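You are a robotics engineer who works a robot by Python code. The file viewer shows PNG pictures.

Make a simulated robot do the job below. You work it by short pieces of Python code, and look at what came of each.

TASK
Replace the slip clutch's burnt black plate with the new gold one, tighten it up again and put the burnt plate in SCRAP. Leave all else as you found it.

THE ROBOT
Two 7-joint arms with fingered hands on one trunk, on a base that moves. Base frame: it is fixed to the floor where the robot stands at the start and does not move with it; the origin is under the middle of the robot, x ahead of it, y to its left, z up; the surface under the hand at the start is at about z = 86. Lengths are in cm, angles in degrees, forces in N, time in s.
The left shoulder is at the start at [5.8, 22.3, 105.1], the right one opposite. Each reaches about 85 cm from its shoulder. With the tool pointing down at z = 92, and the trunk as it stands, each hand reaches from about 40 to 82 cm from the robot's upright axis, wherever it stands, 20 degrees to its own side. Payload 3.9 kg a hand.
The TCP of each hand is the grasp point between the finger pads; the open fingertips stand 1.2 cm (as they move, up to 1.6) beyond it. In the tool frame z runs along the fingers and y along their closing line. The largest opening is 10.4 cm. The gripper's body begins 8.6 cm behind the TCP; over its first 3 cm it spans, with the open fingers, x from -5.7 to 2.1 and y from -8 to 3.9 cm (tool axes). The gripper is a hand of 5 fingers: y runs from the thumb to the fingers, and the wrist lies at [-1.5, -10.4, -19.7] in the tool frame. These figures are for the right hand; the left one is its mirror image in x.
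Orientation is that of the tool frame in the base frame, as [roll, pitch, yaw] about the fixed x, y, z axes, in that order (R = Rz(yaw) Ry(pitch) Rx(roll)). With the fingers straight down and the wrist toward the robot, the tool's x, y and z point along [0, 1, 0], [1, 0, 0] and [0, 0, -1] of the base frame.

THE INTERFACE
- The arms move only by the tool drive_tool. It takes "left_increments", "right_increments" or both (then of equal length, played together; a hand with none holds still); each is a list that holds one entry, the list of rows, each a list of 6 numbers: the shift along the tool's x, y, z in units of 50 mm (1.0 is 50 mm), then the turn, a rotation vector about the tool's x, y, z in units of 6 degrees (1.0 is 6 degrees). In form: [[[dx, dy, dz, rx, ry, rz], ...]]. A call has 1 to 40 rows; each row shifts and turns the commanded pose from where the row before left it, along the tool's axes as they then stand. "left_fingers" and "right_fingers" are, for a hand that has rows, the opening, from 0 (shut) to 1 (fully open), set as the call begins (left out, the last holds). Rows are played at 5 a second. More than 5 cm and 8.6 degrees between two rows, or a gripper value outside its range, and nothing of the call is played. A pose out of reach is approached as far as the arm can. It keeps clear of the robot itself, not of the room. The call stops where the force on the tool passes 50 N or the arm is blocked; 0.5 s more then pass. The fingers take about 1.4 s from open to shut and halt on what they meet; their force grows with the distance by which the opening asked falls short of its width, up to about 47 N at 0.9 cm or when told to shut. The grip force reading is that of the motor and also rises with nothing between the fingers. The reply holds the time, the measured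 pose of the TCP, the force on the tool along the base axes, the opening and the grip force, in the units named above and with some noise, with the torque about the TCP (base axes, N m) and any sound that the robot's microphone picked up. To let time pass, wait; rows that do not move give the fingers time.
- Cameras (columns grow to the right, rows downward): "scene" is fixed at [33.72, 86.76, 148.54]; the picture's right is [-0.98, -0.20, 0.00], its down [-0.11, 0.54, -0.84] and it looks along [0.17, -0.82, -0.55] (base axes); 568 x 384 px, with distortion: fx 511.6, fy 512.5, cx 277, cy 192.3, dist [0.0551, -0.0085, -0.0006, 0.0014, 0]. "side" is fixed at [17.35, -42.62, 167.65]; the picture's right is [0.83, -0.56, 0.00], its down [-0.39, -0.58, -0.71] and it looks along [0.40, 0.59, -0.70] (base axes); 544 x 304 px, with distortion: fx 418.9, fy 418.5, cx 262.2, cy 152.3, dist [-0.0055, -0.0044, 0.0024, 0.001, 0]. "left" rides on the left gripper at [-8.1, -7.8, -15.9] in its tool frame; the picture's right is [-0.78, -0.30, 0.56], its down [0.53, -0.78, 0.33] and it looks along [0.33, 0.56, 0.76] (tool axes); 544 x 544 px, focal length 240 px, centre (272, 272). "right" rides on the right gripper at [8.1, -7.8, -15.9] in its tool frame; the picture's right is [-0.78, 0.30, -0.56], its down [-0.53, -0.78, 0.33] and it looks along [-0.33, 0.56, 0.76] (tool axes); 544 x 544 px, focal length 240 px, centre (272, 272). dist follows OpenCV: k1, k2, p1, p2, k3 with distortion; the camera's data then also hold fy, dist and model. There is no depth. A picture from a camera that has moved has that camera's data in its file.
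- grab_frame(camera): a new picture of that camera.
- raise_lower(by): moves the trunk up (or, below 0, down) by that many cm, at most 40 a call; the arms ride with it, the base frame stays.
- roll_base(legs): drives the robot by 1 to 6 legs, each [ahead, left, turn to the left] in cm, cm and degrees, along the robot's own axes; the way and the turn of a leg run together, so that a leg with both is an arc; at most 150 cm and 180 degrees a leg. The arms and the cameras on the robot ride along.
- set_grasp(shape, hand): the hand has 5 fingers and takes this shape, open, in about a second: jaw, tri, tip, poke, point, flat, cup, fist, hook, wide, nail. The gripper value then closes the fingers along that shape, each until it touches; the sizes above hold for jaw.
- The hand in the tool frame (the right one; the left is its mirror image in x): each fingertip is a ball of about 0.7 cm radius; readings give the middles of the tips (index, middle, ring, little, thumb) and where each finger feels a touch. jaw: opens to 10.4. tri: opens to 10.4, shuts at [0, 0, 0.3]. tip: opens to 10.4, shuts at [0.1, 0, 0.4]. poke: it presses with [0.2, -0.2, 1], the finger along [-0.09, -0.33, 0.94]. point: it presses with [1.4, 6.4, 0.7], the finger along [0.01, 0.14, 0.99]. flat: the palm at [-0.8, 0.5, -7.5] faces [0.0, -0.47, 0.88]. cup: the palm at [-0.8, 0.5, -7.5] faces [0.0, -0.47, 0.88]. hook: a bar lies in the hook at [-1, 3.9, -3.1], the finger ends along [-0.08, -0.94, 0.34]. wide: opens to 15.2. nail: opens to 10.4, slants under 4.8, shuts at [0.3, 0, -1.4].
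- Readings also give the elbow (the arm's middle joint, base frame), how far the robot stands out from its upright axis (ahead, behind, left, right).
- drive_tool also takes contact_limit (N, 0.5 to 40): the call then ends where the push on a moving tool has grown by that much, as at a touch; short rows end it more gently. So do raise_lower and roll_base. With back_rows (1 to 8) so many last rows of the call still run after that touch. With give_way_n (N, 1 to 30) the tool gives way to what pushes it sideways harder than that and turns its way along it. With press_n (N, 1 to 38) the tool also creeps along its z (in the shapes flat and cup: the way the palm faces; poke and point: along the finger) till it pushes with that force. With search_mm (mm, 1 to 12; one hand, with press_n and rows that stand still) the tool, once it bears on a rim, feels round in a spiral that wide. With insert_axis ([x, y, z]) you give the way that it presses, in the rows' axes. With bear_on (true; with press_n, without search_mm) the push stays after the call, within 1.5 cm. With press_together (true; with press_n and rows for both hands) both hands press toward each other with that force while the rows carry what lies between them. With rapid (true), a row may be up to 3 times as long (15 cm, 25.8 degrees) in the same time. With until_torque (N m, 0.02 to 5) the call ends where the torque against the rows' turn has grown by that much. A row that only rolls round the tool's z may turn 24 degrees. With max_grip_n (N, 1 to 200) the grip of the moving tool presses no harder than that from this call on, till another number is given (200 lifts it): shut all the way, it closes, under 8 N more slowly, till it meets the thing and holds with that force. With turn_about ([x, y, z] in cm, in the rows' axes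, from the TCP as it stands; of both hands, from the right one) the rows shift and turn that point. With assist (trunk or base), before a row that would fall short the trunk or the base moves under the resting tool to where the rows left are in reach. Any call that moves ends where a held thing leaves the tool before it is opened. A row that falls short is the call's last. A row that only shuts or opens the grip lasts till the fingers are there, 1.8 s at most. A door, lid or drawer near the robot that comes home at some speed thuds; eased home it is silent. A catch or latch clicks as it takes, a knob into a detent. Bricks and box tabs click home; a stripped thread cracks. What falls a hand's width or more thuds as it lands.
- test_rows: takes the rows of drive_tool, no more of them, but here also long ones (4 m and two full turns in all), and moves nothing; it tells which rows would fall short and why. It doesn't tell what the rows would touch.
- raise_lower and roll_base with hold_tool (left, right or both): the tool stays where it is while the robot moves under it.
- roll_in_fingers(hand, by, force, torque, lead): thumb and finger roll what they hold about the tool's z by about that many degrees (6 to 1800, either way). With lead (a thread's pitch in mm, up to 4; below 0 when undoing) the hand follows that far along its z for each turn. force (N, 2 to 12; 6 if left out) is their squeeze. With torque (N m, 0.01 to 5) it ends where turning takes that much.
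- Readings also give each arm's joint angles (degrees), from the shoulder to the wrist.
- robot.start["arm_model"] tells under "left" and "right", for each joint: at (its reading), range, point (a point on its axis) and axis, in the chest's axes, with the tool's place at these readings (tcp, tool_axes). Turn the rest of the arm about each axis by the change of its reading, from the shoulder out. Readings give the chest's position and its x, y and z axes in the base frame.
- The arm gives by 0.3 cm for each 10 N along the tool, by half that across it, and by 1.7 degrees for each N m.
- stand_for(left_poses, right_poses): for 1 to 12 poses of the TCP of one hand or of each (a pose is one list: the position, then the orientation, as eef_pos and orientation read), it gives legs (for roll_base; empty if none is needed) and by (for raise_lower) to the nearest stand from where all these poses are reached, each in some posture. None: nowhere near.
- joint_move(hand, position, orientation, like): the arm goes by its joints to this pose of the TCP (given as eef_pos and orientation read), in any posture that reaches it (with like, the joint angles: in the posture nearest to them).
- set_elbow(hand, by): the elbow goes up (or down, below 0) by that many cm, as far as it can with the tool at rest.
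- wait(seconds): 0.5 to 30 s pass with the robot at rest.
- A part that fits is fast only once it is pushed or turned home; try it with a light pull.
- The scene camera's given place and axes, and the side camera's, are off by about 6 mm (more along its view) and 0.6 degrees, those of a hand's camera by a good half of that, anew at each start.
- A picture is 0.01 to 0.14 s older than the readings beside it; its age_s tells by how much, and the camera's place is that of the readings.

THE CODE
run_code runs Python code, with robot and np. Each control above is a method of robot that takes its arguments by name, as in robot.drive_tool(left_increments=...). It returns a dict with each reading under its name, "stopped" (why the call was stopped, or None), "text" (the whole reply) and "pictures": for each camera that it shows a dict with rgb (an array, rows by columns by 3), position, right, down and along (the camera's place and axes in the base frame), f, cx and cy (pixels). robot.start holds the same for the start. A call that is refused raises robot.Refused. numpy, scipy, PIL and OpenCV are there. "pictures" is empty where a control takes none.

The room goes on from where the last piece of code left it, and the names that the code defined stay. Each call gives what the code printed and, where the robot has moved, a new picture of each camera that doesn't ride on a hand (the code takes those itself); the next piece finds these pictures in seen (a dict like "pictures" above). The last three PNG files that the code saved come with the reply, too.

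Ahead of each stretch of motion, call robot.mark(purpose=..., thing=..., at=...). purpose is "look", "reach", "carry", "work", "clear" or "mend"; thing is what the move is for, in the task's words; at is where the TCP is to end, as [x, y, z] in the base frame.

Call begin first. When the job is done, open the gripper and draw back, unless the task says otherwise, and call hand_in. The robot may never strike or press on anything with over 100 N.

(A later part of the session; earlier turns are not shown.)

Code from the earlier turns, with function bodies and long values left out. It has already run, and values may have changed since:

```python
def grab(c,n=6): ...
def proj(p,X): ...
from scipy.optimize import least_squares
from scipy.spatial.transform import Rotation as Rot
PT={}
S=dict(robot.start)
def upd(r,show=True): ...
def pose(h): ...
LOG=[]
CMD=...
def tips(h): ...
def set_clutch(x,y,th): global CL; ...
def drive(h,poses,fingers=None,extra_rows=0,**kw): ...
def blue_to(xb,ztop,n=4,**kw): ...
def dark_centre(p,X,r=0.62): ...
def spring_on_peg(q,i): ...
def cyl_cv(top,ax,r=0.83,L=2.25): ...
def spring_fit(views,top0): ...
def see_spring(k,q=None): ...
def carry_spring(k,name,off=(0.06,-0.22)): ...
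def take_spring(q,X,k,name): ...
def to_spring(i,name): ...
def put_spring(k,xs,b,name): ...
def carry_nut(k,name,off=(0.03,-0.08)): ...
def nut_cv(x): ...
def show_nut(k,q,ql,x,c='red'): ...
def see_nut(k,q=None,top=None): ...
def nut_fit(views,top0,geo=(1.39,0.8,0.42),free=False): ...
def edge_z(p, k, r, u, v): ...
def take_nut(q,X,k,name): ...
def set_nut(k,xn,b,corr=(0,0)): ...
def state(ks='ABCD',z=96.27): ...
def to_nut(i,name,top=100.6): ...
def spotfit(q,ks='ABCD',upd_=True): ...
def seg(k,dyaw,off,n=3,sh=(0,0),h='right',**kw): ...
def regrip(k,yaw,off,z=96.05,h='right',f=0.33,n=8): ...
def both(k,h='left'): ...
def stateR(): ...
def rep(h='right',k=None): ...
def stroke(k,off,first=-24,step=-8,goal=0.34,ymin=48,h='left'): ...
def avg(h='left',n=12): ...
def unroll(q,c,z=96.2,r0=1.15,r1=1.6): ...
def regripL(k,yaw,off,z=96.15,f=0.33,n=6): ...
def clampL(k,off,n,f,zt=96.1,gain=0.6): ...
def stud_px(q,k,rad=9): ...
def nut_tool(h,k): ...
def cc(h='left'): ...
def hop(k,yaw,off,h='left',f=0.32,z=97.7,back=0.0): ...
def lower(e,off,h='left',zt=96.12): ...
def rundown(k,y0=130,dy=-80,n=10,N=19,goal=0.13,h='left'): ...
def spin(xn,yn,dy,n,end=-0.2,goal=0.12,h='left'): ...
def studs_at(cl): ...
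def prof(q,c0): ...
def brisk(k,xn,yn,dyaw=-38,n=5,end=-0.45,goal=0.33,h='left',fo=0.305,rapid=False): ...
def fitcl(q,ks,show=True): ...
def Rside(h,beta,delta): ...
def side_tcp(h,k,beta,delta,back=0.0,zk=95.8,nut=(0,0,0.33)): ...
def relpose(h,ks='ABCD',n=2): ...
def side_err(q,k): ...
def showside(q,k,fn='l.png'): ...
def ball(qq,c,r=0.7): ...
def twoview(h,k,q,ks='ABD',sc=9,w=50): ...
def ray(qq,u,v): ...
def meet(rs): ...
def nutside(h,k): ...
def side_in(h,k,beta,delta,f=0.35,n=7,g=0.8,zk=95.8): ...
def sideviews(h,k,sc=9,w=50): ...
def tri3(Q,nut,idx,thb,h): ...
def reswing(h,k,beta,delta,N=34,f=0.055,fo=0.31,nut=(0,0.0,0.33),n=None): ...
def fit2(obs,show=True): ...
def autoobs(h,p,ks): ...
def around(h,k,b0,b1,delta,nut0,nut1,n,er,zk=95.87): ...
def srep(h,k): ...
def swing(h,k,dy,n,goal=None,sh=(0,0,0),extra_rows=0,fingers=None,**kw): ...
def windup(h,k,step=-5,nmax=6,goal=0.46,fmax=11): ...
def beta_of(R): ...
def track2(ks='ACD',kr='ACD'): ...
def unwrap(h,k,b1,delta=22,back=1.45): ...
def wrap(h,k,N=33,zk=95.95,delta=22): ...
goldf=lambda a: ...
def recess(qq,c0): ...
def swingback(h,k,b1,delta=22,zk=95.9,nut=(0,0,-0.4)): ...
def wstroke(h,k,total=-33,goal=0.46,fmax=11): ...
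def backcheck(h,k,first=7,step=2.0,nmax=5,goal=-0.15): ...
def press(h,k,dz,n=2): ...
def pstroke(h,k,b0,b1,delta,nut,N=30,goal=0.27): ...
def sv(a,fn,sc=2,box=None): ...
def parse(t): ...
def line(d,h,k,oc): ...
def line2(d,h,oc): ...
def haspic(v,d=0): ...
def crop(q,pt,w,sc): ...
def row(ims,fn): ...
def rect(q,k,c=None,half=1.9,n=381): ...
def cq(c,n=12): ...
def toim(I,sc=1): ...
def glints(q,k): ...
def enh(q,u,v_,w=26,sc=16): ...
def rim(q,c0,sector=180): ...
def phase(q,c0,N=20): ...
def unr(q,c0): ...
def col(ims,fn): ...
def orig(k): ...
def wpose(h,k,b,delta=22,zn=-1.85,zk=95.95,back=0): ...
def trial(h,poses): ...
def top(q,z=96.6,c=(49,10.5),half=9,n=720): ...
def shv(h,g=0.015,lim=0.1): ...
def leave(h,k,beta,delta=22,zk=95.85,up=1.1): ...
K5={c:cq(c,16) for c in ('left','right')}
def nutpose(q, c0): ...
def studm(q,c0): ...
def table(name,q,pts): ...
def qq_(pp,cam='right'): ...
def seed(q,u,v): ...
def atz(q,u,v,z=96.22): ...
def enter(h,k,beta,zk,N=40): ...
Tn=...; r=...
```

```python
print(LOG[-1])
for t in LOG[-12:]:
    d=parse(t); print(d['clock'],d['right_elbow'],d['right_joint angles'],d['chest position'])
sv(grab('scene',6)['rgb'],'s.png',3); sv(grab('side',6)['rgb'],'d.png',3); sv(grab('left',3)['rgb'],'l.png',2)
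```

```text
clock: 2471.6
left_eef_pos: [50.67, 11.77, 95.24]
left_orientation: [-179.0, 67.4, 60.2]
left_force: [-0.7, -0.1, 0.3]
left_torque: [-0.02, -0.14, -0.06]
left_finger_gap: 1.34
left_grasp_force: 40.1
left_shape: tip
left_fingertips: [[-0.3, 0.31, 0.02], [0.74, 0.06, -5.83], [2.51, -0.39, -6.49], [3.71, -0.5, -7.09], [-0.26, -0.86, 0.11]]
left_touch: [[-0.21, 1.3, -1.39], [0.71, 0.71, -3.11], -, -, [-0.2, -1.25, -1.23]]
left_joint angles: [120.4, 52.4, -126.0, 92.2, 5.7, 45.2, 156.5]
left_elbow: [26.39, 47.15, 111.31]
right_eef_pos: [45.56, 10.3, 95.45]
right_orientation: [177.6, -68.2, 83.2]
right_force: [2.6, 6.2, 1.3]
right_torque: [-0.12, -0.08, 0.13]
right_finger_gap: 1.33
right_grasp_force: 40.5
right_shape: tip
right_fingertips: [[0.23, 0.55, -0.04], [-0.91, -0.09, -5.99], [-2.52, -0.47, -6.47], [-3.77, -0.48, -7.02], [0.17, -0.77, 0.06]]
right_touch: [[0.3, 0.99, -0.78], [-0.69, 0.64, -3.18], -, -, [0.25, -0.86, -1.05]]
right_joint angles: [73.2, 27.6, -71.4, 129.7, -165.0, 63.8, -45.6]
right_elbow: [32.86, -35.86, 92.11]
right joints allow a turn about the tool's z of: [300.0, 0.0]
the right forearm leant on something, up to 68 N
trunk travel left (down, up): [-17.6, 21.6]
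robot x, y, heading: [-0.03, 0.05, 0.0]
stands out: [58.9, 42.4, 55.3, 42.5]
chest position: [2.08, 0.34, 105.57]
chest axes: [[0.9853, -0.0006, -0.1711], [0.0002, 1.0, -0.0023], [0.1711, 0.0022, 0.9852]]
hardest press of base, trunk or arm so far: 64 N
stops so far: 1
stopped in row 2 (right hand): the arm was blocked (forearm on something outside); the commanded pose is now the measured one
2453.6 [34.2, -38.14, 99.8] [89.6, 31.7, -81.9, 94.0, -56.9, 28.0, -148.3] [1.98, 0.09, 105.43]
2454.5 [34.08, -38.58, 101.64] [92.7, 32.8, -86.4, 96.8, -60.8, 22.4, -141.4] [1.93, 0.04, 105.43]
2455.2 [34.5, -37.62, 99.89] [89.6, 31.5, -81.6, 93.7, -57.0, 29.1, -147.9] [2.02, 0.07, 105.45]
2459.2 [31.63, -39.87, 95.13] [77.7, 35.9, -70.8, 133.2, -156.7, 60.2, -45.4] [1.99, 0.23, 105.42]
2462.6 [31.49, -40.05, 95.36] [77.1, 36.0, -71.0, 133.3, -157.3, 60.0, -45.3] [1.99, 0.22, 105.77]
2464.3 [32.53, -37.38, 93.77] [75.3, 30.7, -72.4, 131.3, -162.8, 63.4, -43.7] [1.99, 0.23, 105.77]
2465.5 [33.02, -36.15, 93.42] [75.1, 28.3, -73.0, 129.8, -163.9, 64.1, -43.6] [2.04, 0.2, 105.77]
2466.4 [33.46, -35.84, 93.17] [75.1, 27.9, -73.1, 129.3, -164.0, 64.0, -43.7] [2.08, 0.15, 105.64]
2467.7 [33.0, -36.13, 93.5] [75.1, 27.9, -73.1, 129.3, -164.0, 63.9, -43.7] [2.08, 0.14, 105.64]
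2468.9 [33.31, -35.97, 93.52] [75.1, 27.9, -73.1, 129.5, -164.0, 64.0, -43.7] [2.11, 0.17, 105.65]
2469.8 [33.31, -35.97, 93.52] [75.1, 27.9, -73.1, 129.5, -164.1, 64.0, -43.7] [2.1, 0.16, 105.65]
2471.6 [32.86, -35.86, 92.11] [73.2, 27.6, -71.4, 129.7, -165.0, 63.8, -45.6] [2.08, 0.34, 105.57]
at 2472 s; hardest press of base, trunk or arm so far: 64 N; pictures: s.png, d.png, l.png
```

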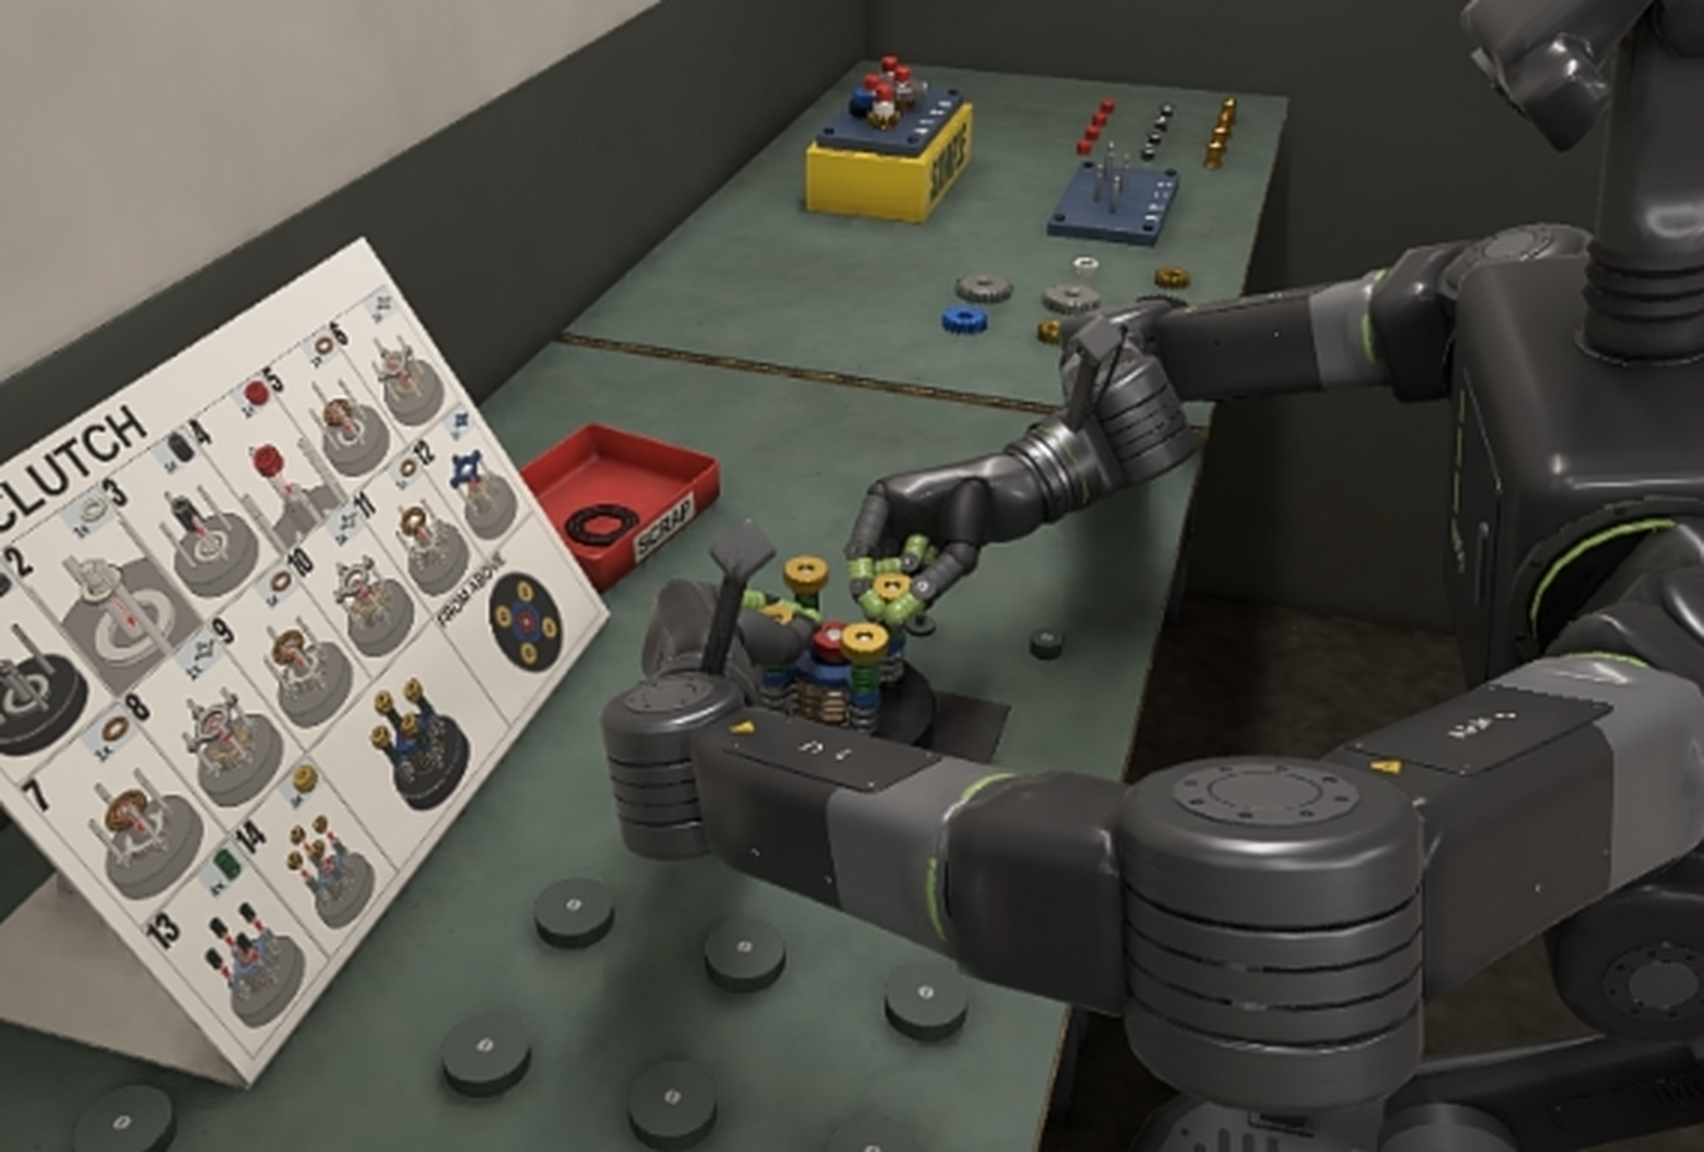

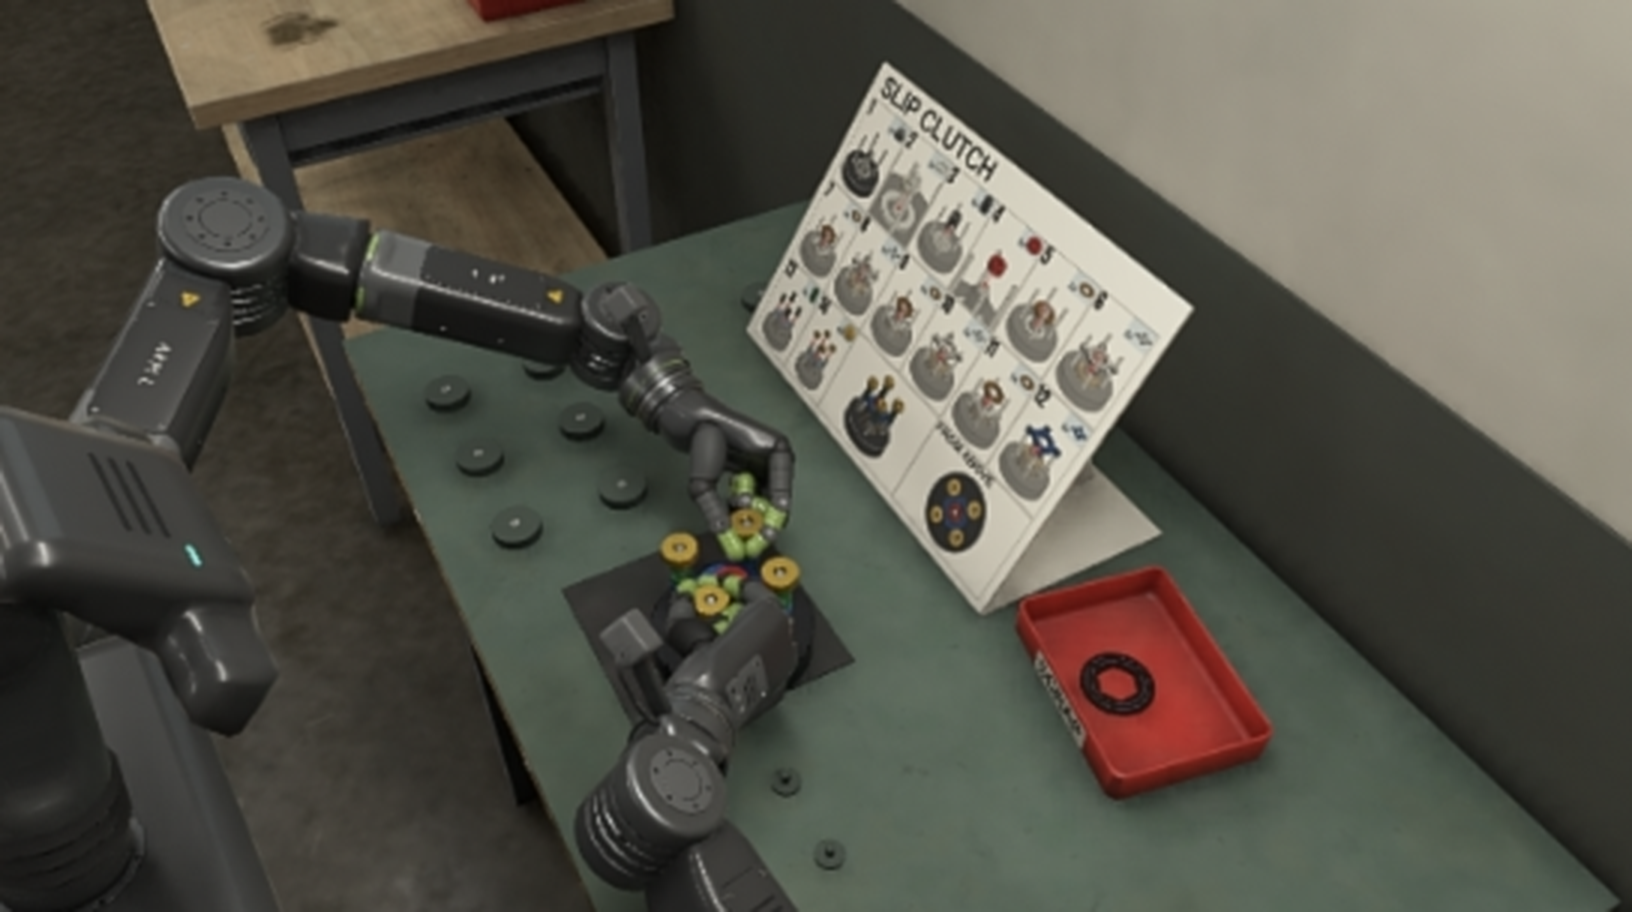

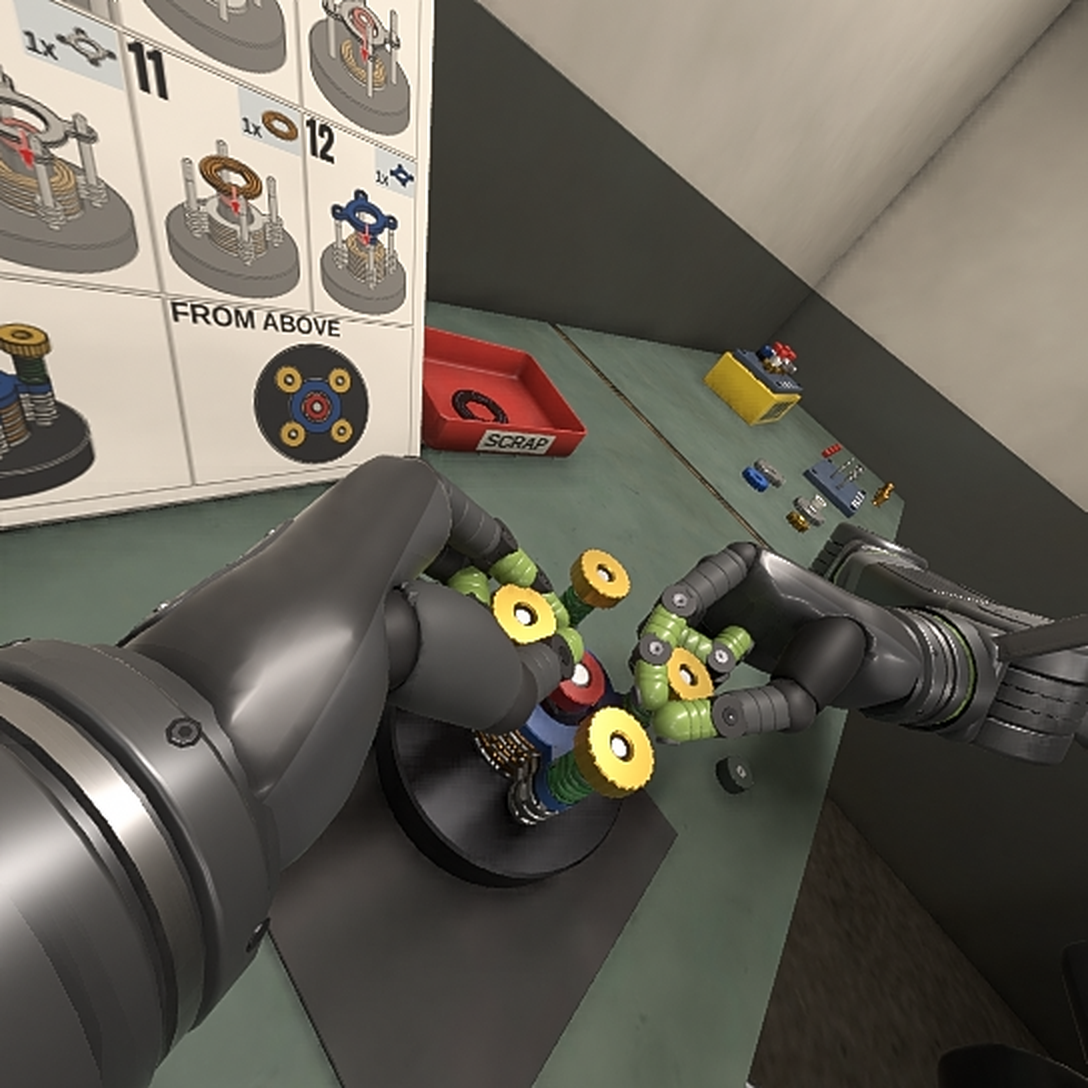

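```python
AM=robot.start['arm_model']; print({k:(v if k!='joints' else None) for k,v in AM['right'].items()} if isinstance(AM['right'],dict) else AM['right'])
J=AM['right']['joints'] if 'joints' in AM['right'] else None
print(J)
```

```text
{'at': [114.29, 15.02, -63.95, 90.6, -112.55, 108.73, -113.15], 'range': [[-66.0, 170.0], [-23.0, 147.0], [-147.0, 147.0], [2.0, 144.0], [-164.0, 164.0], [-115.0, 115.0], [-172.0, 172.0]], 'point': [[3.8, -15.53, 0.01], [3.81, -22.48, 0.0], [12.45, -25.03, 3.92], [32.69, -29.25, 14.05], [34.65, -21.33, 19.63], [35.09, -3.45, 29.77], [39.09, -3.44, 26.0]], 'axis': [[0.0003, -1.0, -0.0016], [0.4129, 0.0016, -0.9108], [0.8797, -0.2595, 0.3984], [-0.4745, -0.4255, 0.7706], [0.0213, 0.8696, 0.4932], [-0.6308, 0.3944, -0.6682], [0.7277, 0.002, -0.6859]], 'slides': [False, False, False, False, False, False, False], 'tcp': [48.71, -1.9, 12.09], 'tool_axes': [[-0.0005, 1.0, 0.0023], [0.9857, 0.0001, 0.1684], [0.1684, 0.0024, -0.9857]]}
None
at 2472 s; hardest press of base, trunk or arm so far: 64 N; pictures: none, as the robot has not moved
```

```python
def fk(h,q,chest=None):
    M=AM[h]; Rm=np.eye(3); t=np.zeros(3); pts=[]
    for i in range(7):
        a=np.array(M['axis'][i]); p_=np.array(M['point'][i]); pts.append(Rm@p_+t)
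        Ri=Rot.from_rotvec(a/np.linalg.norm(a)*np.radians(q[i]-M['at'][i])).as_matrix()
        t=Rm@(p_-Ri@p_)+t; Rm=Rm@Ri
    cp,ca=chest or (np.array(S['chest position']),np.array(S['chest axes']).T)
    return cp+ca@(Rm@np.array(M['tcp'])+t), ca@Rm@np.array(M['tool_axes']).T, [cp+ca@p_ for p_ in pts]
q0=np.array(S['right_joint angles']); p_,R_f,pts_=fk('right',q0); print(np.round(p_,1),pose('right')[0],np.round(np.degrees(Rot.from_matrix(R_f.T@pose('right')[1]).magnitude()),1),np.round(pts_[3],1),np.round(pts_[5],1))
def ik(h,p,R,ez,q0):
    def f(q):
        a,b,c=fk(h,q); return np.r_[a-p,np.degrees(Rot.from_matrix(b.T@R).as_rotvec())*0.5,c[3][2]-ez]
    s=least_squares(f,q0); return s.x,np.abs(s.fun).max()
for b in (90,84,80.6,75,70):
    t,R1=wpose('right','C',b,22,zk=95.8); q=q0.copy(); out=[]
    for ez in (92,94,97,100,104,108,112):
        q,e=ik('right',t,R1,ez,q); out.append('%d:J5 %.0f J6 %.0f J4 %.0f J7 %.0f J2 %.0f%s'%(ez,q[4],q[5],q[3],q[6],q[1],'' if e<0.1 else '!'))
    print(b,' | '.join(out))
```

```text
[45.3 10.2 95.6] [45.56 10.3  95.45] 0.1 [ 32.9 -35.7  92.2] [ 31.9  -6.8 101.4]
90 92:J5 -153 J6 51 J4 126 J7 -57 J2 31 | 94:J5 -154 J6 49 J4 126 J7 -52 J2 32 | 97:J5 -157 J6 47 J4 126 J7 -45 J2 34 | 100:J5 -160 J6 45 J4 126 J7 -37 J2 34 | 104:J5 -164 J6 42 J4 126 J7 -26 J2 34 | 108:J5 -170 J6 40 J4 126 J7 -14 J2 33 | 112:J5 -176 J6 39 J4 126 J7 -2 J2 30
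84 92:J5 -161 J6 59 J4 128 J7 -49 J2 29 | 94:J5 -161 J6 58 J4 128 J7 -45 J2 30 | 97:J5 -163 J6 56 J4 128 J7 -38 J2 32 | 100:J5 -164 J6 54 J4 128 J7 -31 J2 32 | 104:J5 -167 J6 52 J4 128 J7 -21 J2 32 | 108:J5 -170 J6 51 J4 128 J7 -11 J2 31 | 112:J5 -174 J6 49 J4 128 J7 -1 J2 28
80.6 92:J5 -164 J6 64 J4 129 J7 -46 J2 28 | 94:J5 -165 J6 63 J4 129 J7 -41 J2 29 | 97:J5 -165 J6 61 J4 129 J7 -35 J2 30 | 100:J5 -166 J6 60 J4 129 J7 -28 J2 30 | 104:J5 -168 J6 58 J4 129 J7 -19 J2 30 | 108:J5 -170 J6 56 J4 129 J7 -10 J2 29 | 112:J5 -172 J6 55 J4 129 J7 -0 J2 26
75 92:J5 -169 J6 72 J4 130 J7 -41 J2 25 | 94:J5 -169 J6 71 J4 130 J7 -37 J2 26 | 97:J5 -169 J6 70 J4 130 J7 -30 J2 27 | 100:J5 -169 J6 69 J4 130 J7 -24 J2 27 | 104:J5 -169 J6 67 J4 130 J7 -16 J2 27 | 108:J5 -169 J6 66 J4 130 J7 -7 J2 26 | 112:J5 -170 J6 64 J4 130 J7 1 J2 23
70 92:J5 -173 J6 79 J4 131 J7 -38 J2 22 | 94:J5 -172 J6 79 J4 131 J7 -33 J2 23 | 97:J5 -171 J6 78 J4 131 J7 -27 J2 24 | 100:J5 -170 J6 77 J4 131 J7 -21 J2 24 | 104:J5 -169 J6 75 J4 131 J7 -13 J2 24 | 108:J5 -168 J6 74 J4 131 J7 -5 J2 23 | 112:J5 -168 J6 72 J4 131 J7 3 J2 20
at 2472 s; hardest press of base, trunk or arm so far: 64 N; pictures: none, as the robot has not moved
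```

```python
robot.mark(purpose='mend',thing='right elbow: lift it off the bench',at=[45.56,10.3,95.45])
r=upd(robot.set_elbow(hand='right',by=5)); LOG.append(r['text'])
print([l for l in r['text'].split('\n') if not l.startswith('left_')]); srep('right','C')
```

```text
['clock: 2472.7', 'right_eef_pos: [45.57, 10.3, 95.45]', 'right_orientation: [177.3, -68.2, 83.5]', 'right_force: [1.6, 4.5, 1.4]', 'right_torque: [-0.11, -0.08, 0.12]', 'right_finger_gap: 1.33', 'right_grasp_force: 39.9', 'right_shape: tip', 'right_fingertips: [[0.23, 0.55, -0.04], [-0.91, -0.09, -5.99], [-2.52, -0.47, -6.47], [-3.77, -0.48, -7.02], [0.17, -0.77, 0.06]]', 'right_touch: [[0.21, 0.97, -0.72], [-0.71, 0.74, -3.07], -, -, [0.17, -0.96, -1.04]]', 'right_joint angles: [73.2, 27.5, -71.5, 129.7, -165.2, 63.8, -45.5]', 'right_elbow: [33.07, -35.58, 92.05]', 'right hand out of reach, approached as far as the arm can: row 1', 'trunk travel left (down, up): [-17.6, 21.6]', 'robot x, y, heading: [0.02, 0.05, 0.0]', 'stands out: [58.8, 42.4, 55.2, 42.5]', 'chest position: [2.1, 0.24, 105.61]', 'chest axes: [[0.9854, 0.0004, -0.1703], [-0.0006, 1.0, -0.0016], [0.1703, 0.0017, 0.9854]]', 'hardest press of base, trunk or arm so far: 64 N', 'stops so far: 1']
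  >> beta 80.6 Tnut 0.10 Ftool [3.  0.9 3.8] g 39.9 tips [0.23, 0.55, -0.04] [0.17, -0.77, 0.06] touch [[0.21, 0.97, -0.72], [-0.71, 0.74, -3.07], -, -, [0.17, -0.96, -1.04]] nut [-0.44  0.08 -2.04]
at 2473 s; hardest press of base, trunk or arm so far: 64 N; pictures: scene, side
```

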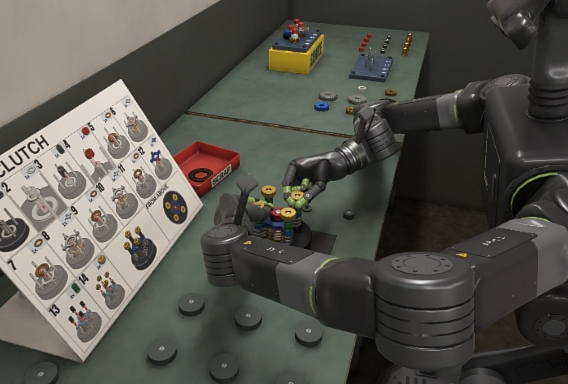

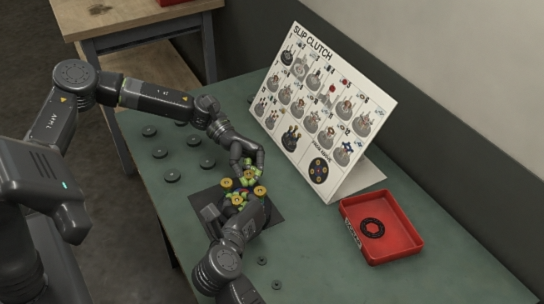

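```python
def ikmin(h,poses,q,chest=None):
    out=[]
    for p,R in poses:
        for it in range(4):
            def f(q):
                a,b,c=fk(h,q,chest); return np.r_[a-p,np.degrees(Rot.from_matrix(b@R.T).as_rotvec())*0.5]
            e=f(q); Jm=np.array([(f(q+np.eye(7)[i]*0.01)-e)/0.01 for i in range(7)]).T
            q=q-np.linalg.pinv(Jm)@e
        out.append((np.round(q,0),round(fk(h,q,chest)[2][3][2],1)))
    return out
q0=np.array(S['right_joint angles']); pf,Rf,_=fk('right',q0); off=pf-pose('right')[0]
for d in (22,26,30):
    ps=[(wpose('right','C',b,d,zk=95.8)[0]+off+[0,0.2,0],wpose('right','C',b,d)[1]) for b in (81,84,87,90,93)]
    print(d,[(o[0][4],o[1]) for o in ikmin('right',ps,q0.copy())])
cp,ca=np.array(S['chest position']),np.array(S['chest axes']).T
for dz,dx in ((6,0),(-6,0),(0,-6),(0,6)):
  for b in (80.6,75):
    t,R1=wpose('right','C',b,22,zk=95.8); q=q0.copy(); out=[]
    for ez in (94,97,100,104):
        def f(q):
            a,b_,c=fk('right',q,(cp+[dx,0,dz],ca)); return np.r_[a-t,np.degrees(Rot.from_matrix(b_.T@R1).as_rotvec())*0.5,c[3][2]-ez]
        q=least_squares(f,q).x; out.append('%d:J5 %.0f'%(ez,q[4]))
    print('dz',dz,'dx',dx,b,out)
for d in (14,18,26,30):
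  for b in (80.6,75):
    t,R1=wpose('right','C',b,d,zk=95.8); q=q0.copy(); out=[]
    for ez in (94,97,100,104):
        q,e=ik('right',t,R1,ez,q); out.append('%d:J5 %.0f'%(ez,q[4]))
    print('delta',d,b,out)
```

```text
22 [(np.float64(-164.0), np.float64(92.3)), (np.float64(-161.0), np.float64(92.8)), (np.float64(-158.0), np.float64(93.3)), (np.float64(-154.0), np.float64(93.9)), (np.float64(-151.0), np.float64(94.6))]
26 [(np.float64(-160.0), np.float64(93.7)), (np.float64(-157.0), np.float64(94.1)), (np.float64(-154.0), np.float64(94.5)), (np.float64(-151.0), np.float64(95.0)), (np.float64(-147.0), np.float64(95.5))]
30 [(np.float64(-156.0), np.float64(95.1)), (np.float64(-153.0), np.float64(95.4)), (np.float64(-150.0), np.float64(95.7)), (np.float64(-147.0), np.float64(96.0)), (np.float64(-144.0), np.float64(96.5))]
dz 6 dx 0 80.6 ['94:J5 -174', '97:J5 -176', '100:J5 -177', '104:J5 -179']
dz 6 dx 0 75 ['94:J5 -180', '97:J5 -180', '100:J5 -180', '104:J5 -180']
dz -6 dx 0 80.6 ['94:J5 -154', '97:J5 -154', '100:J5 -155', '104:J5 -156']
dz -6 dx 0 75 ['94:J5 -157', '97:J5 -157', '100:J5 -157', '104:J5 -157']
dz 0 dx -6 80.6 ['94:J5 -159', '97:J5 -161', '100:J5 -162', '104:J5 -165']
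dz 0 dx -6 75 ['94:J5 -165', '97:J5 -165', '100:J5 -166', '104:J5 -167']
dz 0 dx 6 80.6 ['94:J5 -170', '97:J5 -170', '100:J5 -170', '104:J5 -171']
dz 0 dx 6 75 ['94:J5 -173', '97:J5 -172', '100:J5 -171', '104:J5 -171']
delta 14 80.6 ['94:J5 -176', '97:J5 -178', '100:J5 -179', '104:J5 -182']
delta 14 75 ['94:J5 -179', '97:J5 -180', '100:J5 -180', '104:J5 -181']
delta 18 80.6 ['94:J5 -170', '97:J5 -171', '100:J5 -173', '104:J5 -175']
delta 18 75 ['94:J5 -174', '97:J5 -174', '100:J5 -174', '104:J5 -175']
delta 26 80.6 ['94:J5 -160', '97:J5 -160', '100:J5 -161', '104:J5 -162']
delta 26 75 ['94:J5 -164', '97:J5 -164', '100:J5 -163', '104:J5 -163']
delta 30 80.6 ['94:J5 -156', '97:J5 -156', '100:J5 -156', '104:J5 -156']
delta 30 75 ['94:J5 -161', '97:J5 -159', '100:J5 -159', '104:J5 -158']
at 2473 s; hardest press of base, trunk or arm so far: 64 N; pictures: none, as the robot has not moved
```

```python
OC=np.array([-0.25,0,-1.85])
p0,R0=pose('right'); c=p0+R0@OC; 
robot.mark(purpose='mend',thing='right elbow: lift it off the bench',at=[45.35,10.2,95.4])
R1=Rside('right',84,22.5); er=np.array([-0.1,0.1,0.1]); c=c+[0,-0.1,0]
r=drive('right',[(c-R1@OC-er,R1)],extra_rows=1); Tn,F=srep('right','C'); print(S['right_elbow'],S['right_joint angles'])
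for i in range(2):
    if r['stopped'] or Tn<-0.17 or S['right_elbow'][2]<92.2: break
    r,Tn,F=swing('right','C',2.5,1,sh=shv('right',0.012,0.08),extra_rows=2); print(S['right_elbow'],S['right_joint angles'])
```

```text
right t 2473.4 pos [45.49, 10.26, 95.43] ori [179.1, -67.5, 85.1] F [0.7, 7.7, 1.9] T [-0.13, -0.13, -0.01] gap 1.35 grip 39.5 stopped None
    err [-0.08  0.15  0.1 ]
    ['hardest press of base, trunk or arm so far: 64 N', 'stops so far: 1']
  >> beta 84.1 Tnut -0.01 Ftool [ 4.7 -0.1  6.4] g 39.5 tips [0.23, 0.55, -0.04] [0.31, -0.76, 0.1] touch [[0.24, 0.97, -0.97], [-0.71, 0.56, -3.06], -, -, [0.22, -1.01, -1.18]] nut [-0.43  0.04 -2.  ]
[32.83, -36.99, 93.94] [75.9, 29.8, -73.5, 128.5, -161.3, 58.4, -45.9]
right t 2474.0 pos [45.34, 10.22, 95.36] ori [178.5, -67.5, 87.9] F [-1.3, 7.0, 1.4] T [-0.04, -0.15, -0.05] gap 1.37 grip 39.9 stopped None
    err [-0.15  0.01  0.01]
    ['hardest press of base, trunk or arm so far: 64 N', 'stops so far: 1']
  >> beta 86.3 Tnut -0.02 Ftool [ 4.  -1.7  5.8] g 39.9 tips [0.27, 0.5, 0.02] [0.31, -0.76, 0.1] touch [[0.18, 1.1, -0.94], [-0.61, 0.54, -3.17], -, -, [0.22, -0.93, -1.14]] nut [-0.34  0.11 -1.98]
[32.83, -37.34, 94.25] [76.5, 30.8, -73.7, 127.7, -159.2, 55.0, -47.7]
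right t 2474.7 pos [45.2, 10.23, 95.37] ori [179.1, -67.5, 89.9] F [-2.2, 4.5, 0.9] T [-0.05, -0.15, -0.09] gap 1.39 grip 40.3 stopped None
    err [-0.22 -0.06  0.  ]
    ['hardest press of base, trunk or arm so far: 64 N', 'stops so far: 1']
  >> beta 88.9 Tnut -0.05 Ftool [ 2.6 -2.3  3.8] g 40.3 tips [0.28, 0.37, -0.06] [0.31, -0.76, 0.1] touch [[0.2, 0.97, -1.0], [-0.67, 0.42, -3.19], -, -, [0.2, -0.99, -1.33]] nut [-0.36  0.16 -1.98]
[32.51, -38.1, 94.7] [77.3, 31.8, -74.1, 126.6, -156.5, 51.1, -49.8]
at 2475 s; hardest press of base, trunk or arm so far: 64 N; pictures: scene, side
```

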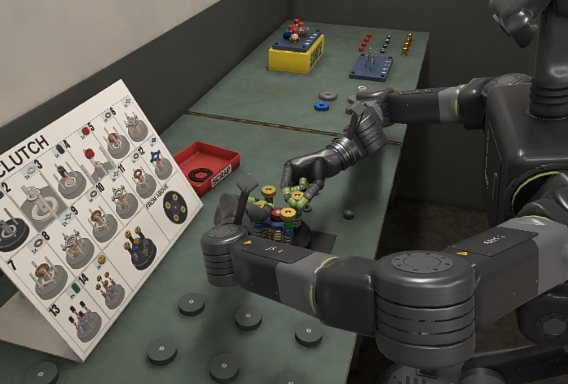

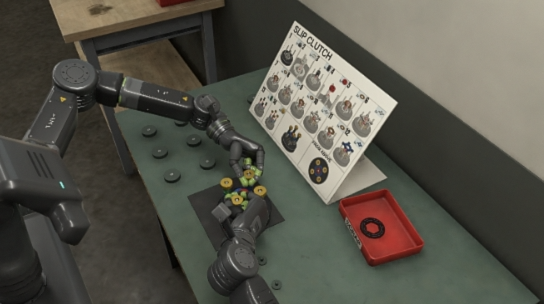

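```python
r=upd(robot.set_elbow(hand='right',by=5)); LOG.append(r['text']); srep('right','C'); print(S['right_elbow'],S['right_joint angles'],[l for l in r['text'].split('\n') if 'reach' in l or 'leant' in l])
print('left joints',S['left_joint angles'],S['left_elbow'])
ql=np.array(S['left_joint angles']); pf,Rf,_=fk('left',ql); offl=pf-pose('left')[0]
ps=[(wpose('left','A',b,22,zk=95.72)[0]+offl,wpose('left','A',b,22)[1]) for b in (-121,-126,-131,-136,-140)]
for o in ikmin('left',ps,ql.copy()): print(o, np.round(fk('left',o[0])[2][5],1))
```

```text
>> beta 88.9 Tnut -0.06 Ftool [ 2.2 -1.8  3.6] g 40.1 tips [0.28, 0.37, -0.06] [0.31, -0.76, 0.1] touch [[0.24, 0.96, -1.07], [-0.75, 0.43, -3.19], -, -, [0.16, -1.06, -1.26]] nut [-0.36  0.16 -1.98]
[33.58, -38.58, 99.56] [87.6, 33.4, -85.0, 126.6, -160.2, 47.5, -38.0] []
left joints [119.6, 52.2, -125.9, 91.7, 6.0, 45.4, 156.0] [26.48, 47.52, 111.31]
(array([ 119.,   52., -125.,   91.,    7.,   46.,  155.]), np.float64(111.2)) [ 51.4  33.  101.7]
(array([ 118.,   50., -125.,   87.,    6.,   53.,  155.]), np.float64(111.1)) [ 52.8  33.3 101.6]
(array([ 116.,   47., -124.,   82.,    6.,   59.,  154.]), np.float64(110.9)) [ 54.6  32.9 101.2]
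(array([ 115.,   44., -124.,   77.,    6.,   66.,  153.]), np.float64(110.7)) [ 56.3  32.7 101.3]
(array([ 114.,   41., -123.,   73.,    5.,   71.,  152.]), np.float64(110.5)) [ 57.8  31.7 101.6]
at 2476 s; hardest press of base, trunk or arm so far: 64 N; pictures: scene, side
```

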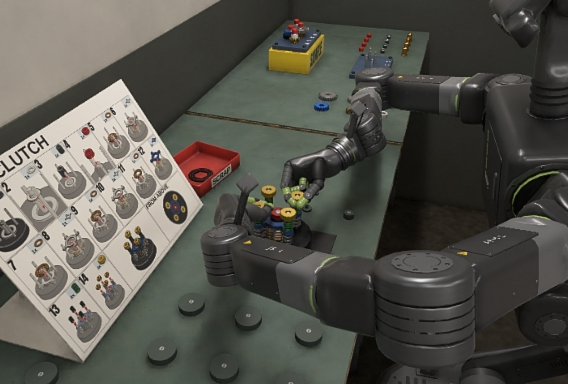

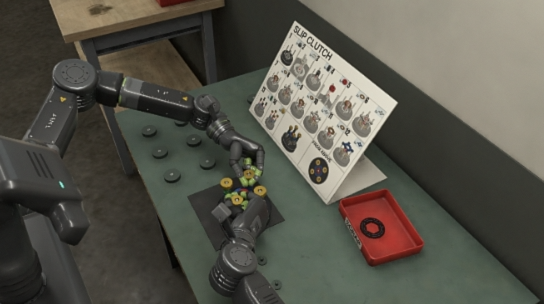

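```python
OC=np.array([0.25,0,-1.9])
robot.mark(purpose='work',thing='slip clutch nut A: tighten',at=[50.4,12.1,95.25])
Tn=0
for i in range(8):
    r,Tn,F=swing('left','A',-4 if Tn<0.13 else (-3 if Tn<0.28 else -2),1,sh=shv('left',0.018,0.12),extra_rows=1)
    if r['stopped'] or Tn>0.46 or np.linalg.norm(F)>11 or beta_of(CMD['left'][1])<-136.5: break
print(S['right_force'],S['right_torque'])
```

```text
left t 2476.1 pos [50.47, 11.84, 95.19] ori [-179.5, 67.5, 56.1] F [-1.0, -3.6, -0.3] T [-0.04, -0.12, 0.02] gap 1.35 grip 40.4 stopped None
    err [-0.28 -0.2   0.09]
    ['hardest press of base, trunk or arm so far: 64 N', 'stops so far: 1']
  >> beta -124.4 Tnut 0.04 Ftool [-1.1  1.2  3.4] g 40.4 tips [-0.21, 0.44, -0.02] [-0.3, -0.96, -0.04] touch [[-0.17, 1.26, -1.51], [0.73, 0.61, -3.06], -, -, [-0.16, -1.07, -1.21]] nut [ 0.13  0.05 -1.9 ]
left t 2476.6 pos [50.3, 11.88, 95.15] ori [-179.5, 67.7, 51.9] F [-0.5, -1.9, 0.4] T [-0.09, -0.07, 0.09] gap 1.36 grip 40.0 stopped None
    err [-0.31 -0.19  0.08]
    ['hardest press of base, trunk or arm so far: 64 N', 'stops so far: 1']
  >> beta -128.6 Tnut 0.10 Ftool [-1.1  0.8  1.5] g 40.0 tips [-0.21, 0.44, -0.02] [-0.3, -0.96, -0.04] touch [[-0.23, 0.85, -0.9], [0.72, 0.53, -3.23], -, -, [-0.16, -1.07, -1.27]] nut [ 0.11  0.08 -1.99]
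left t 2477.7 pos [50.3, 11.95, 95.09] ori [-178.8, 67.5, 48.9] F [-1.9, 0.1, 0.6] T [-0.1, -0.08, 0.09] gap 1.32 grip 40.0 stopped None
    err [-0.21 -0.21  0.02]
    ['hardest press of base, trunk or arm so far: 64 N', 'stops so far: 1']
  >> beta -132.4 Tnut 0.06 Ftool [-1.  -1.5  0.9] g 40.0 tips [-0.24, 0.43, -0.01] [-0.26, -0.88, 0.03] touch [[-0.21, 0.89, -0.91], [0.68, 0.52, -3.15], -, -, [-0.36, -0.98, -1.24]] nut [ 0.04 -0.   -1.96]
left t 2478.5 pos [50.25, 12.02, 95.25] ori [-178.5, 67.9, 45.2] F [-2.8, -1.7, -0.1] T [-0.15, -0.04, 0.18] gap 1.27 grip 40.2 stopped None
    err [-0.16 -0.23  0.18]
    ['hardest press of base, trunk or arm so far: 64 N', 'stops so far: 1']
  >> beta -136.4 Tnut 0.17 Ftool [-1.1 -0.7  3. ] g 40.2 tips [-0.28, 0.36, -0.01] [-0.26, -0.88, 0.03] touch [[-0.19, 0.9, -0.98], [0.69, 0.42, -3.32], -, -, [-0.19, -1.1, -1.37]] nut [ 0.17 -0.04 -1.89]
left t 2478.9 pos [50.13, 12.19, 95.12] ori [-178.4, 68.0, 42.4] F [-3.9, 0.5, -0.3] T [-0.15, 0.01, 0.29] gap 1.28 grip 39.6 stopped None
    err [-0.18 -0.09  0.07]
    ['hardest press of base, trunk or arm so far: 64 N', 'stops so far: 1']
  >> beta -139.3 Tnut 0.24 Ftool [-0.7 -2.9  2.6] g 39.6 tips [-0.28, 0.36, -0.01] [-0.26, -0.88, 0.03] touch [[-0.19, 0.92, -0.95], [0.71, 0.31, -3.34], -, -, [-0.33, -1.12, -1.4]] nut [ 0.04  0.07 -1.91]
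[-0.9, 4.3, -0.8] [-0.07, -0.09, -0.08]
at 2479 s; hardest press of base, trunk or arm so far: 64 N; pictures: scene, side
```

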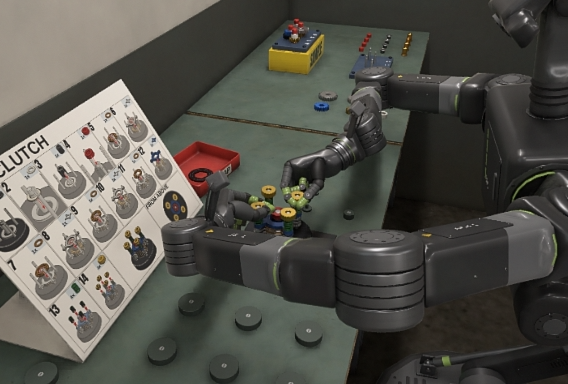

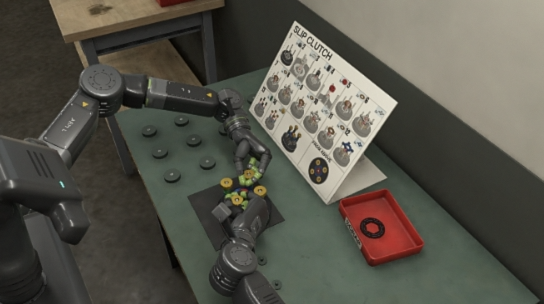

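```python
qs_=cq('scene',4); qd_=cq('side',4)
def rr_(q,u,v): 
    d=np.array(ray(q,u,v)); return d.reshape(-1)[-3:]
def tri2(a,b):
    A=np.zeros((3,3)); y=np.zeros(3)
    for q,(u,v) in ((qs_,a),(qd_,b)):
        d=rr_(q,u/3,v/3); d=d/np.linalg.norm(d); M=np.eye(3)-np.outer(d,d); A+=M; y+=M@q['position']
    return np.linalg.solve(A,y)
BL=tri2((248,1087),(748,330)); BR=tri2((608,617),(983,612)); TR=tri2((364,237),(1193,307)); print(np.round([BL,BR,TR],1))
n=np.cross(BR-BL,TR-BR); n/=np.linalg.norm(n); n*=-np.sign(n[0]); print(n)
ql=np.array(S['left_joint angles']); pf,Rf,_=fk('left',ql); offl=pf-pose('left')[0]
for b,o in zip((-139,-144),ikmin('left',[(wpose('left','A',b,22,zk=95.72)[0]+offl,wpose('left','A',b,22)[1]) for b in (-139,-144)],ql.copy())):
    t,R1,pts_=fk('left',o[0]); 
    box=[t+R1@np.array([x,y,z]) for x in (-2.4,5.8) for y,z in ((6.5,-5),(6.5,-9),(3.9,-12))]
    print(b,o,'wrist to board',np.round([(p-BR)@n for p in pts_[4:]],1),'hand',np.round([(p-BR)@n for p in box],1))
```

```text
[[ 71.1  43.9  86. ]
 [ 66.7   1.8  86.3]
 [ 81.5   0.2 112.5]]
[-0.86522378  0.09352993  0.49258497]
-139 (array([ 114.,   42., -123.,   74.,    5.,   70.,  152.]), np.float64(110.4)) wrist to board [37.5 18.2 17.7] hand [15.5 14.1 14.6  9.9  8.5  9. ]
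-144 (array([ 113.,   39., -122.,   69.,    5.,   76.,  151.]), np.float64(110.0)) wrist to board [36.3 17.  16.9] hand [15.9 14.3 14.6 10.1  8.5  8.8]
at 2479 s; hardest press of base, trunk or arm so far: 64 N; pictures: none, as the robot has not moved
```

```python
for i in range(4):
    r,Tn,F=swing('left','A',-3 if Tn<0.3 else -2,1,sh=shv('left',0.018,0.12),extra_rows=2)
    if r['stopped'] or Tn>0.46 or np.linalg.norm(F)>11 or beta_of(CMD['left'][1])<-146.5: break
print(S['right_force'],S['right_torque'])
```

```text
left t 2479.8 pos [50.13, 12.14, 95.11] ori [-178.7, 68.0, 39.0] F [-0.3, -2.3, -1.4] T [-0.11, 0.05, 0.2] gap 1.28 grip 40.2 stopped None
    err [-0.05 -0.23  0.07]
    ['hardest press of base, trunk or arm so far: 64 N', 'stops so far: 1']
  >> beta -142.4 Tnut 0.23 Ftool [0.7 1.6 2. ] g 40.2 tips [-0.38, 0.39, -0.01] [-0.26, -0.88, 0.03] touch [[-0.21, 1.3, -1.72], [0.66, 0.34, -3.31], -, -, [-0.28, -1.16, -1.41]] nut [ 0.04 -0.06 -1.95]
left t 2480.9 pos [50.08, 12.32, 95.07] ori [-178.6, 68.1, 36.2] F [-0.7, 0.1, -2.3] T [-0.17, 0.09, 0.26] gap 1.24 grip 39.6 stopped None
    err [-0.04 -0.13  0.03]
    ['hardest press of base, trunk or arm so far: 64 N', 'stops so far: 1']
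  >> beta -145.3 Tnut 0.25 Ftool [ 1.9 -0.5  1.3] g 39.6 tips [-0.19, 0.51, -0.01] [-0.26, -0.88, 0.03] touch [[-0.15, 1.28, -1.65], [0.71, 0.26, -3.28], -, -, [-0.26, -1.17, -1.48]] nut [-0.02  0.02 -1.9 ]
left t 2481.8 pos [50.02, 12.46, 95.11] ori [-178.7, 68.0, 33.1] F [-1.3, -0.2, -1.4] T [-0.13, 0.08, 0.3] gap 1.23 grip 39.5 stopped None
    err [-0.05 -0.07  0.07]
    ['hardest press of base, trunk or arm so far: 64 N', 'stops so far: 1']
  >> beta -148.3 Tnut 0.29 Ftool [ 0.8 -0.5  1.6] g 39.5 tips [-0.32, 0.28, 0.0] [-0.26, -0.88, 0.03] touch [[-0.22, 1.25, -1.53], [0.71, 0.32, -3.27], -, -, [-0.14, -1.09, -1.35]] nut [ 0.01  0.08 -1.86]
[-1.8, 3.7, 0.4] [-0.06, -0.1, -0.04]
at 2482 s; hardest press of base, trunk or arm so far: 64 N; pictures: scene, side
```

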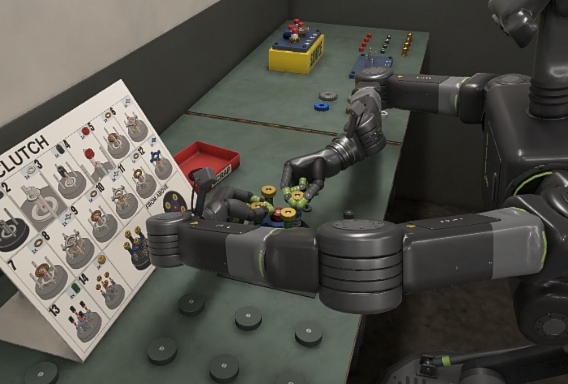

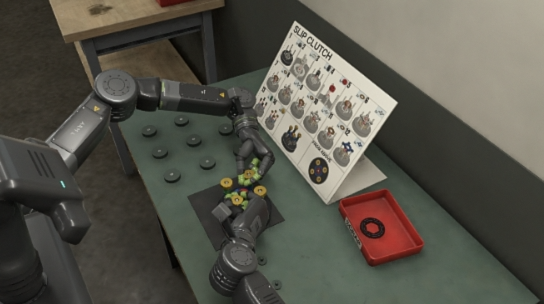

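```python
K6={c:cq(c,12) for c in ('left','right')}
for nm,Kx in (('K5',K5),('K6',K6)):
    for c in ('left','right'):
        P_=[nutpose(Kx[c],PT[k])[0] for k in 'DB']; d=P_[0]-P_[1]
        print(nm,c,np.round(P_[0],2),np.round(P_[1],2),round(np.degrees(np.arctan2(d[1],d[0]))-90,1))
u,v_=proj(K6['left'],PT['A'])[0]; u=int(u); v_=int(v_); a=enh(K6['left'],u,v_,30,13)
u,v_=proj(K6['right'],PT['A'])[0]; u=int(u); v_=int(v_); row([a,enh(K6['right'],u,v_,30,13)],'a.png')
print(glints(K6['right'],'A'))
```

```text
K5 left [45.79 13.78] [50.81  7.46] 38.4
K5 right [46.07 14.08] [51.15  7.96] 39.7
K6 left [45.66 13.94] [50.51  7.53] 37.1
K6 right [46.06 14.15] [51.07  7.92] 38.9
(array([51.68426104, 13.44832753, 96.22      ]), [(np.float64(-142.7), 208), (np.float64(-120.1), 211), (np.float64(-90.4), 164)])
at 2482 s; hardest press of base, trunk or arm so far: 64 N; pictures: a.png
```

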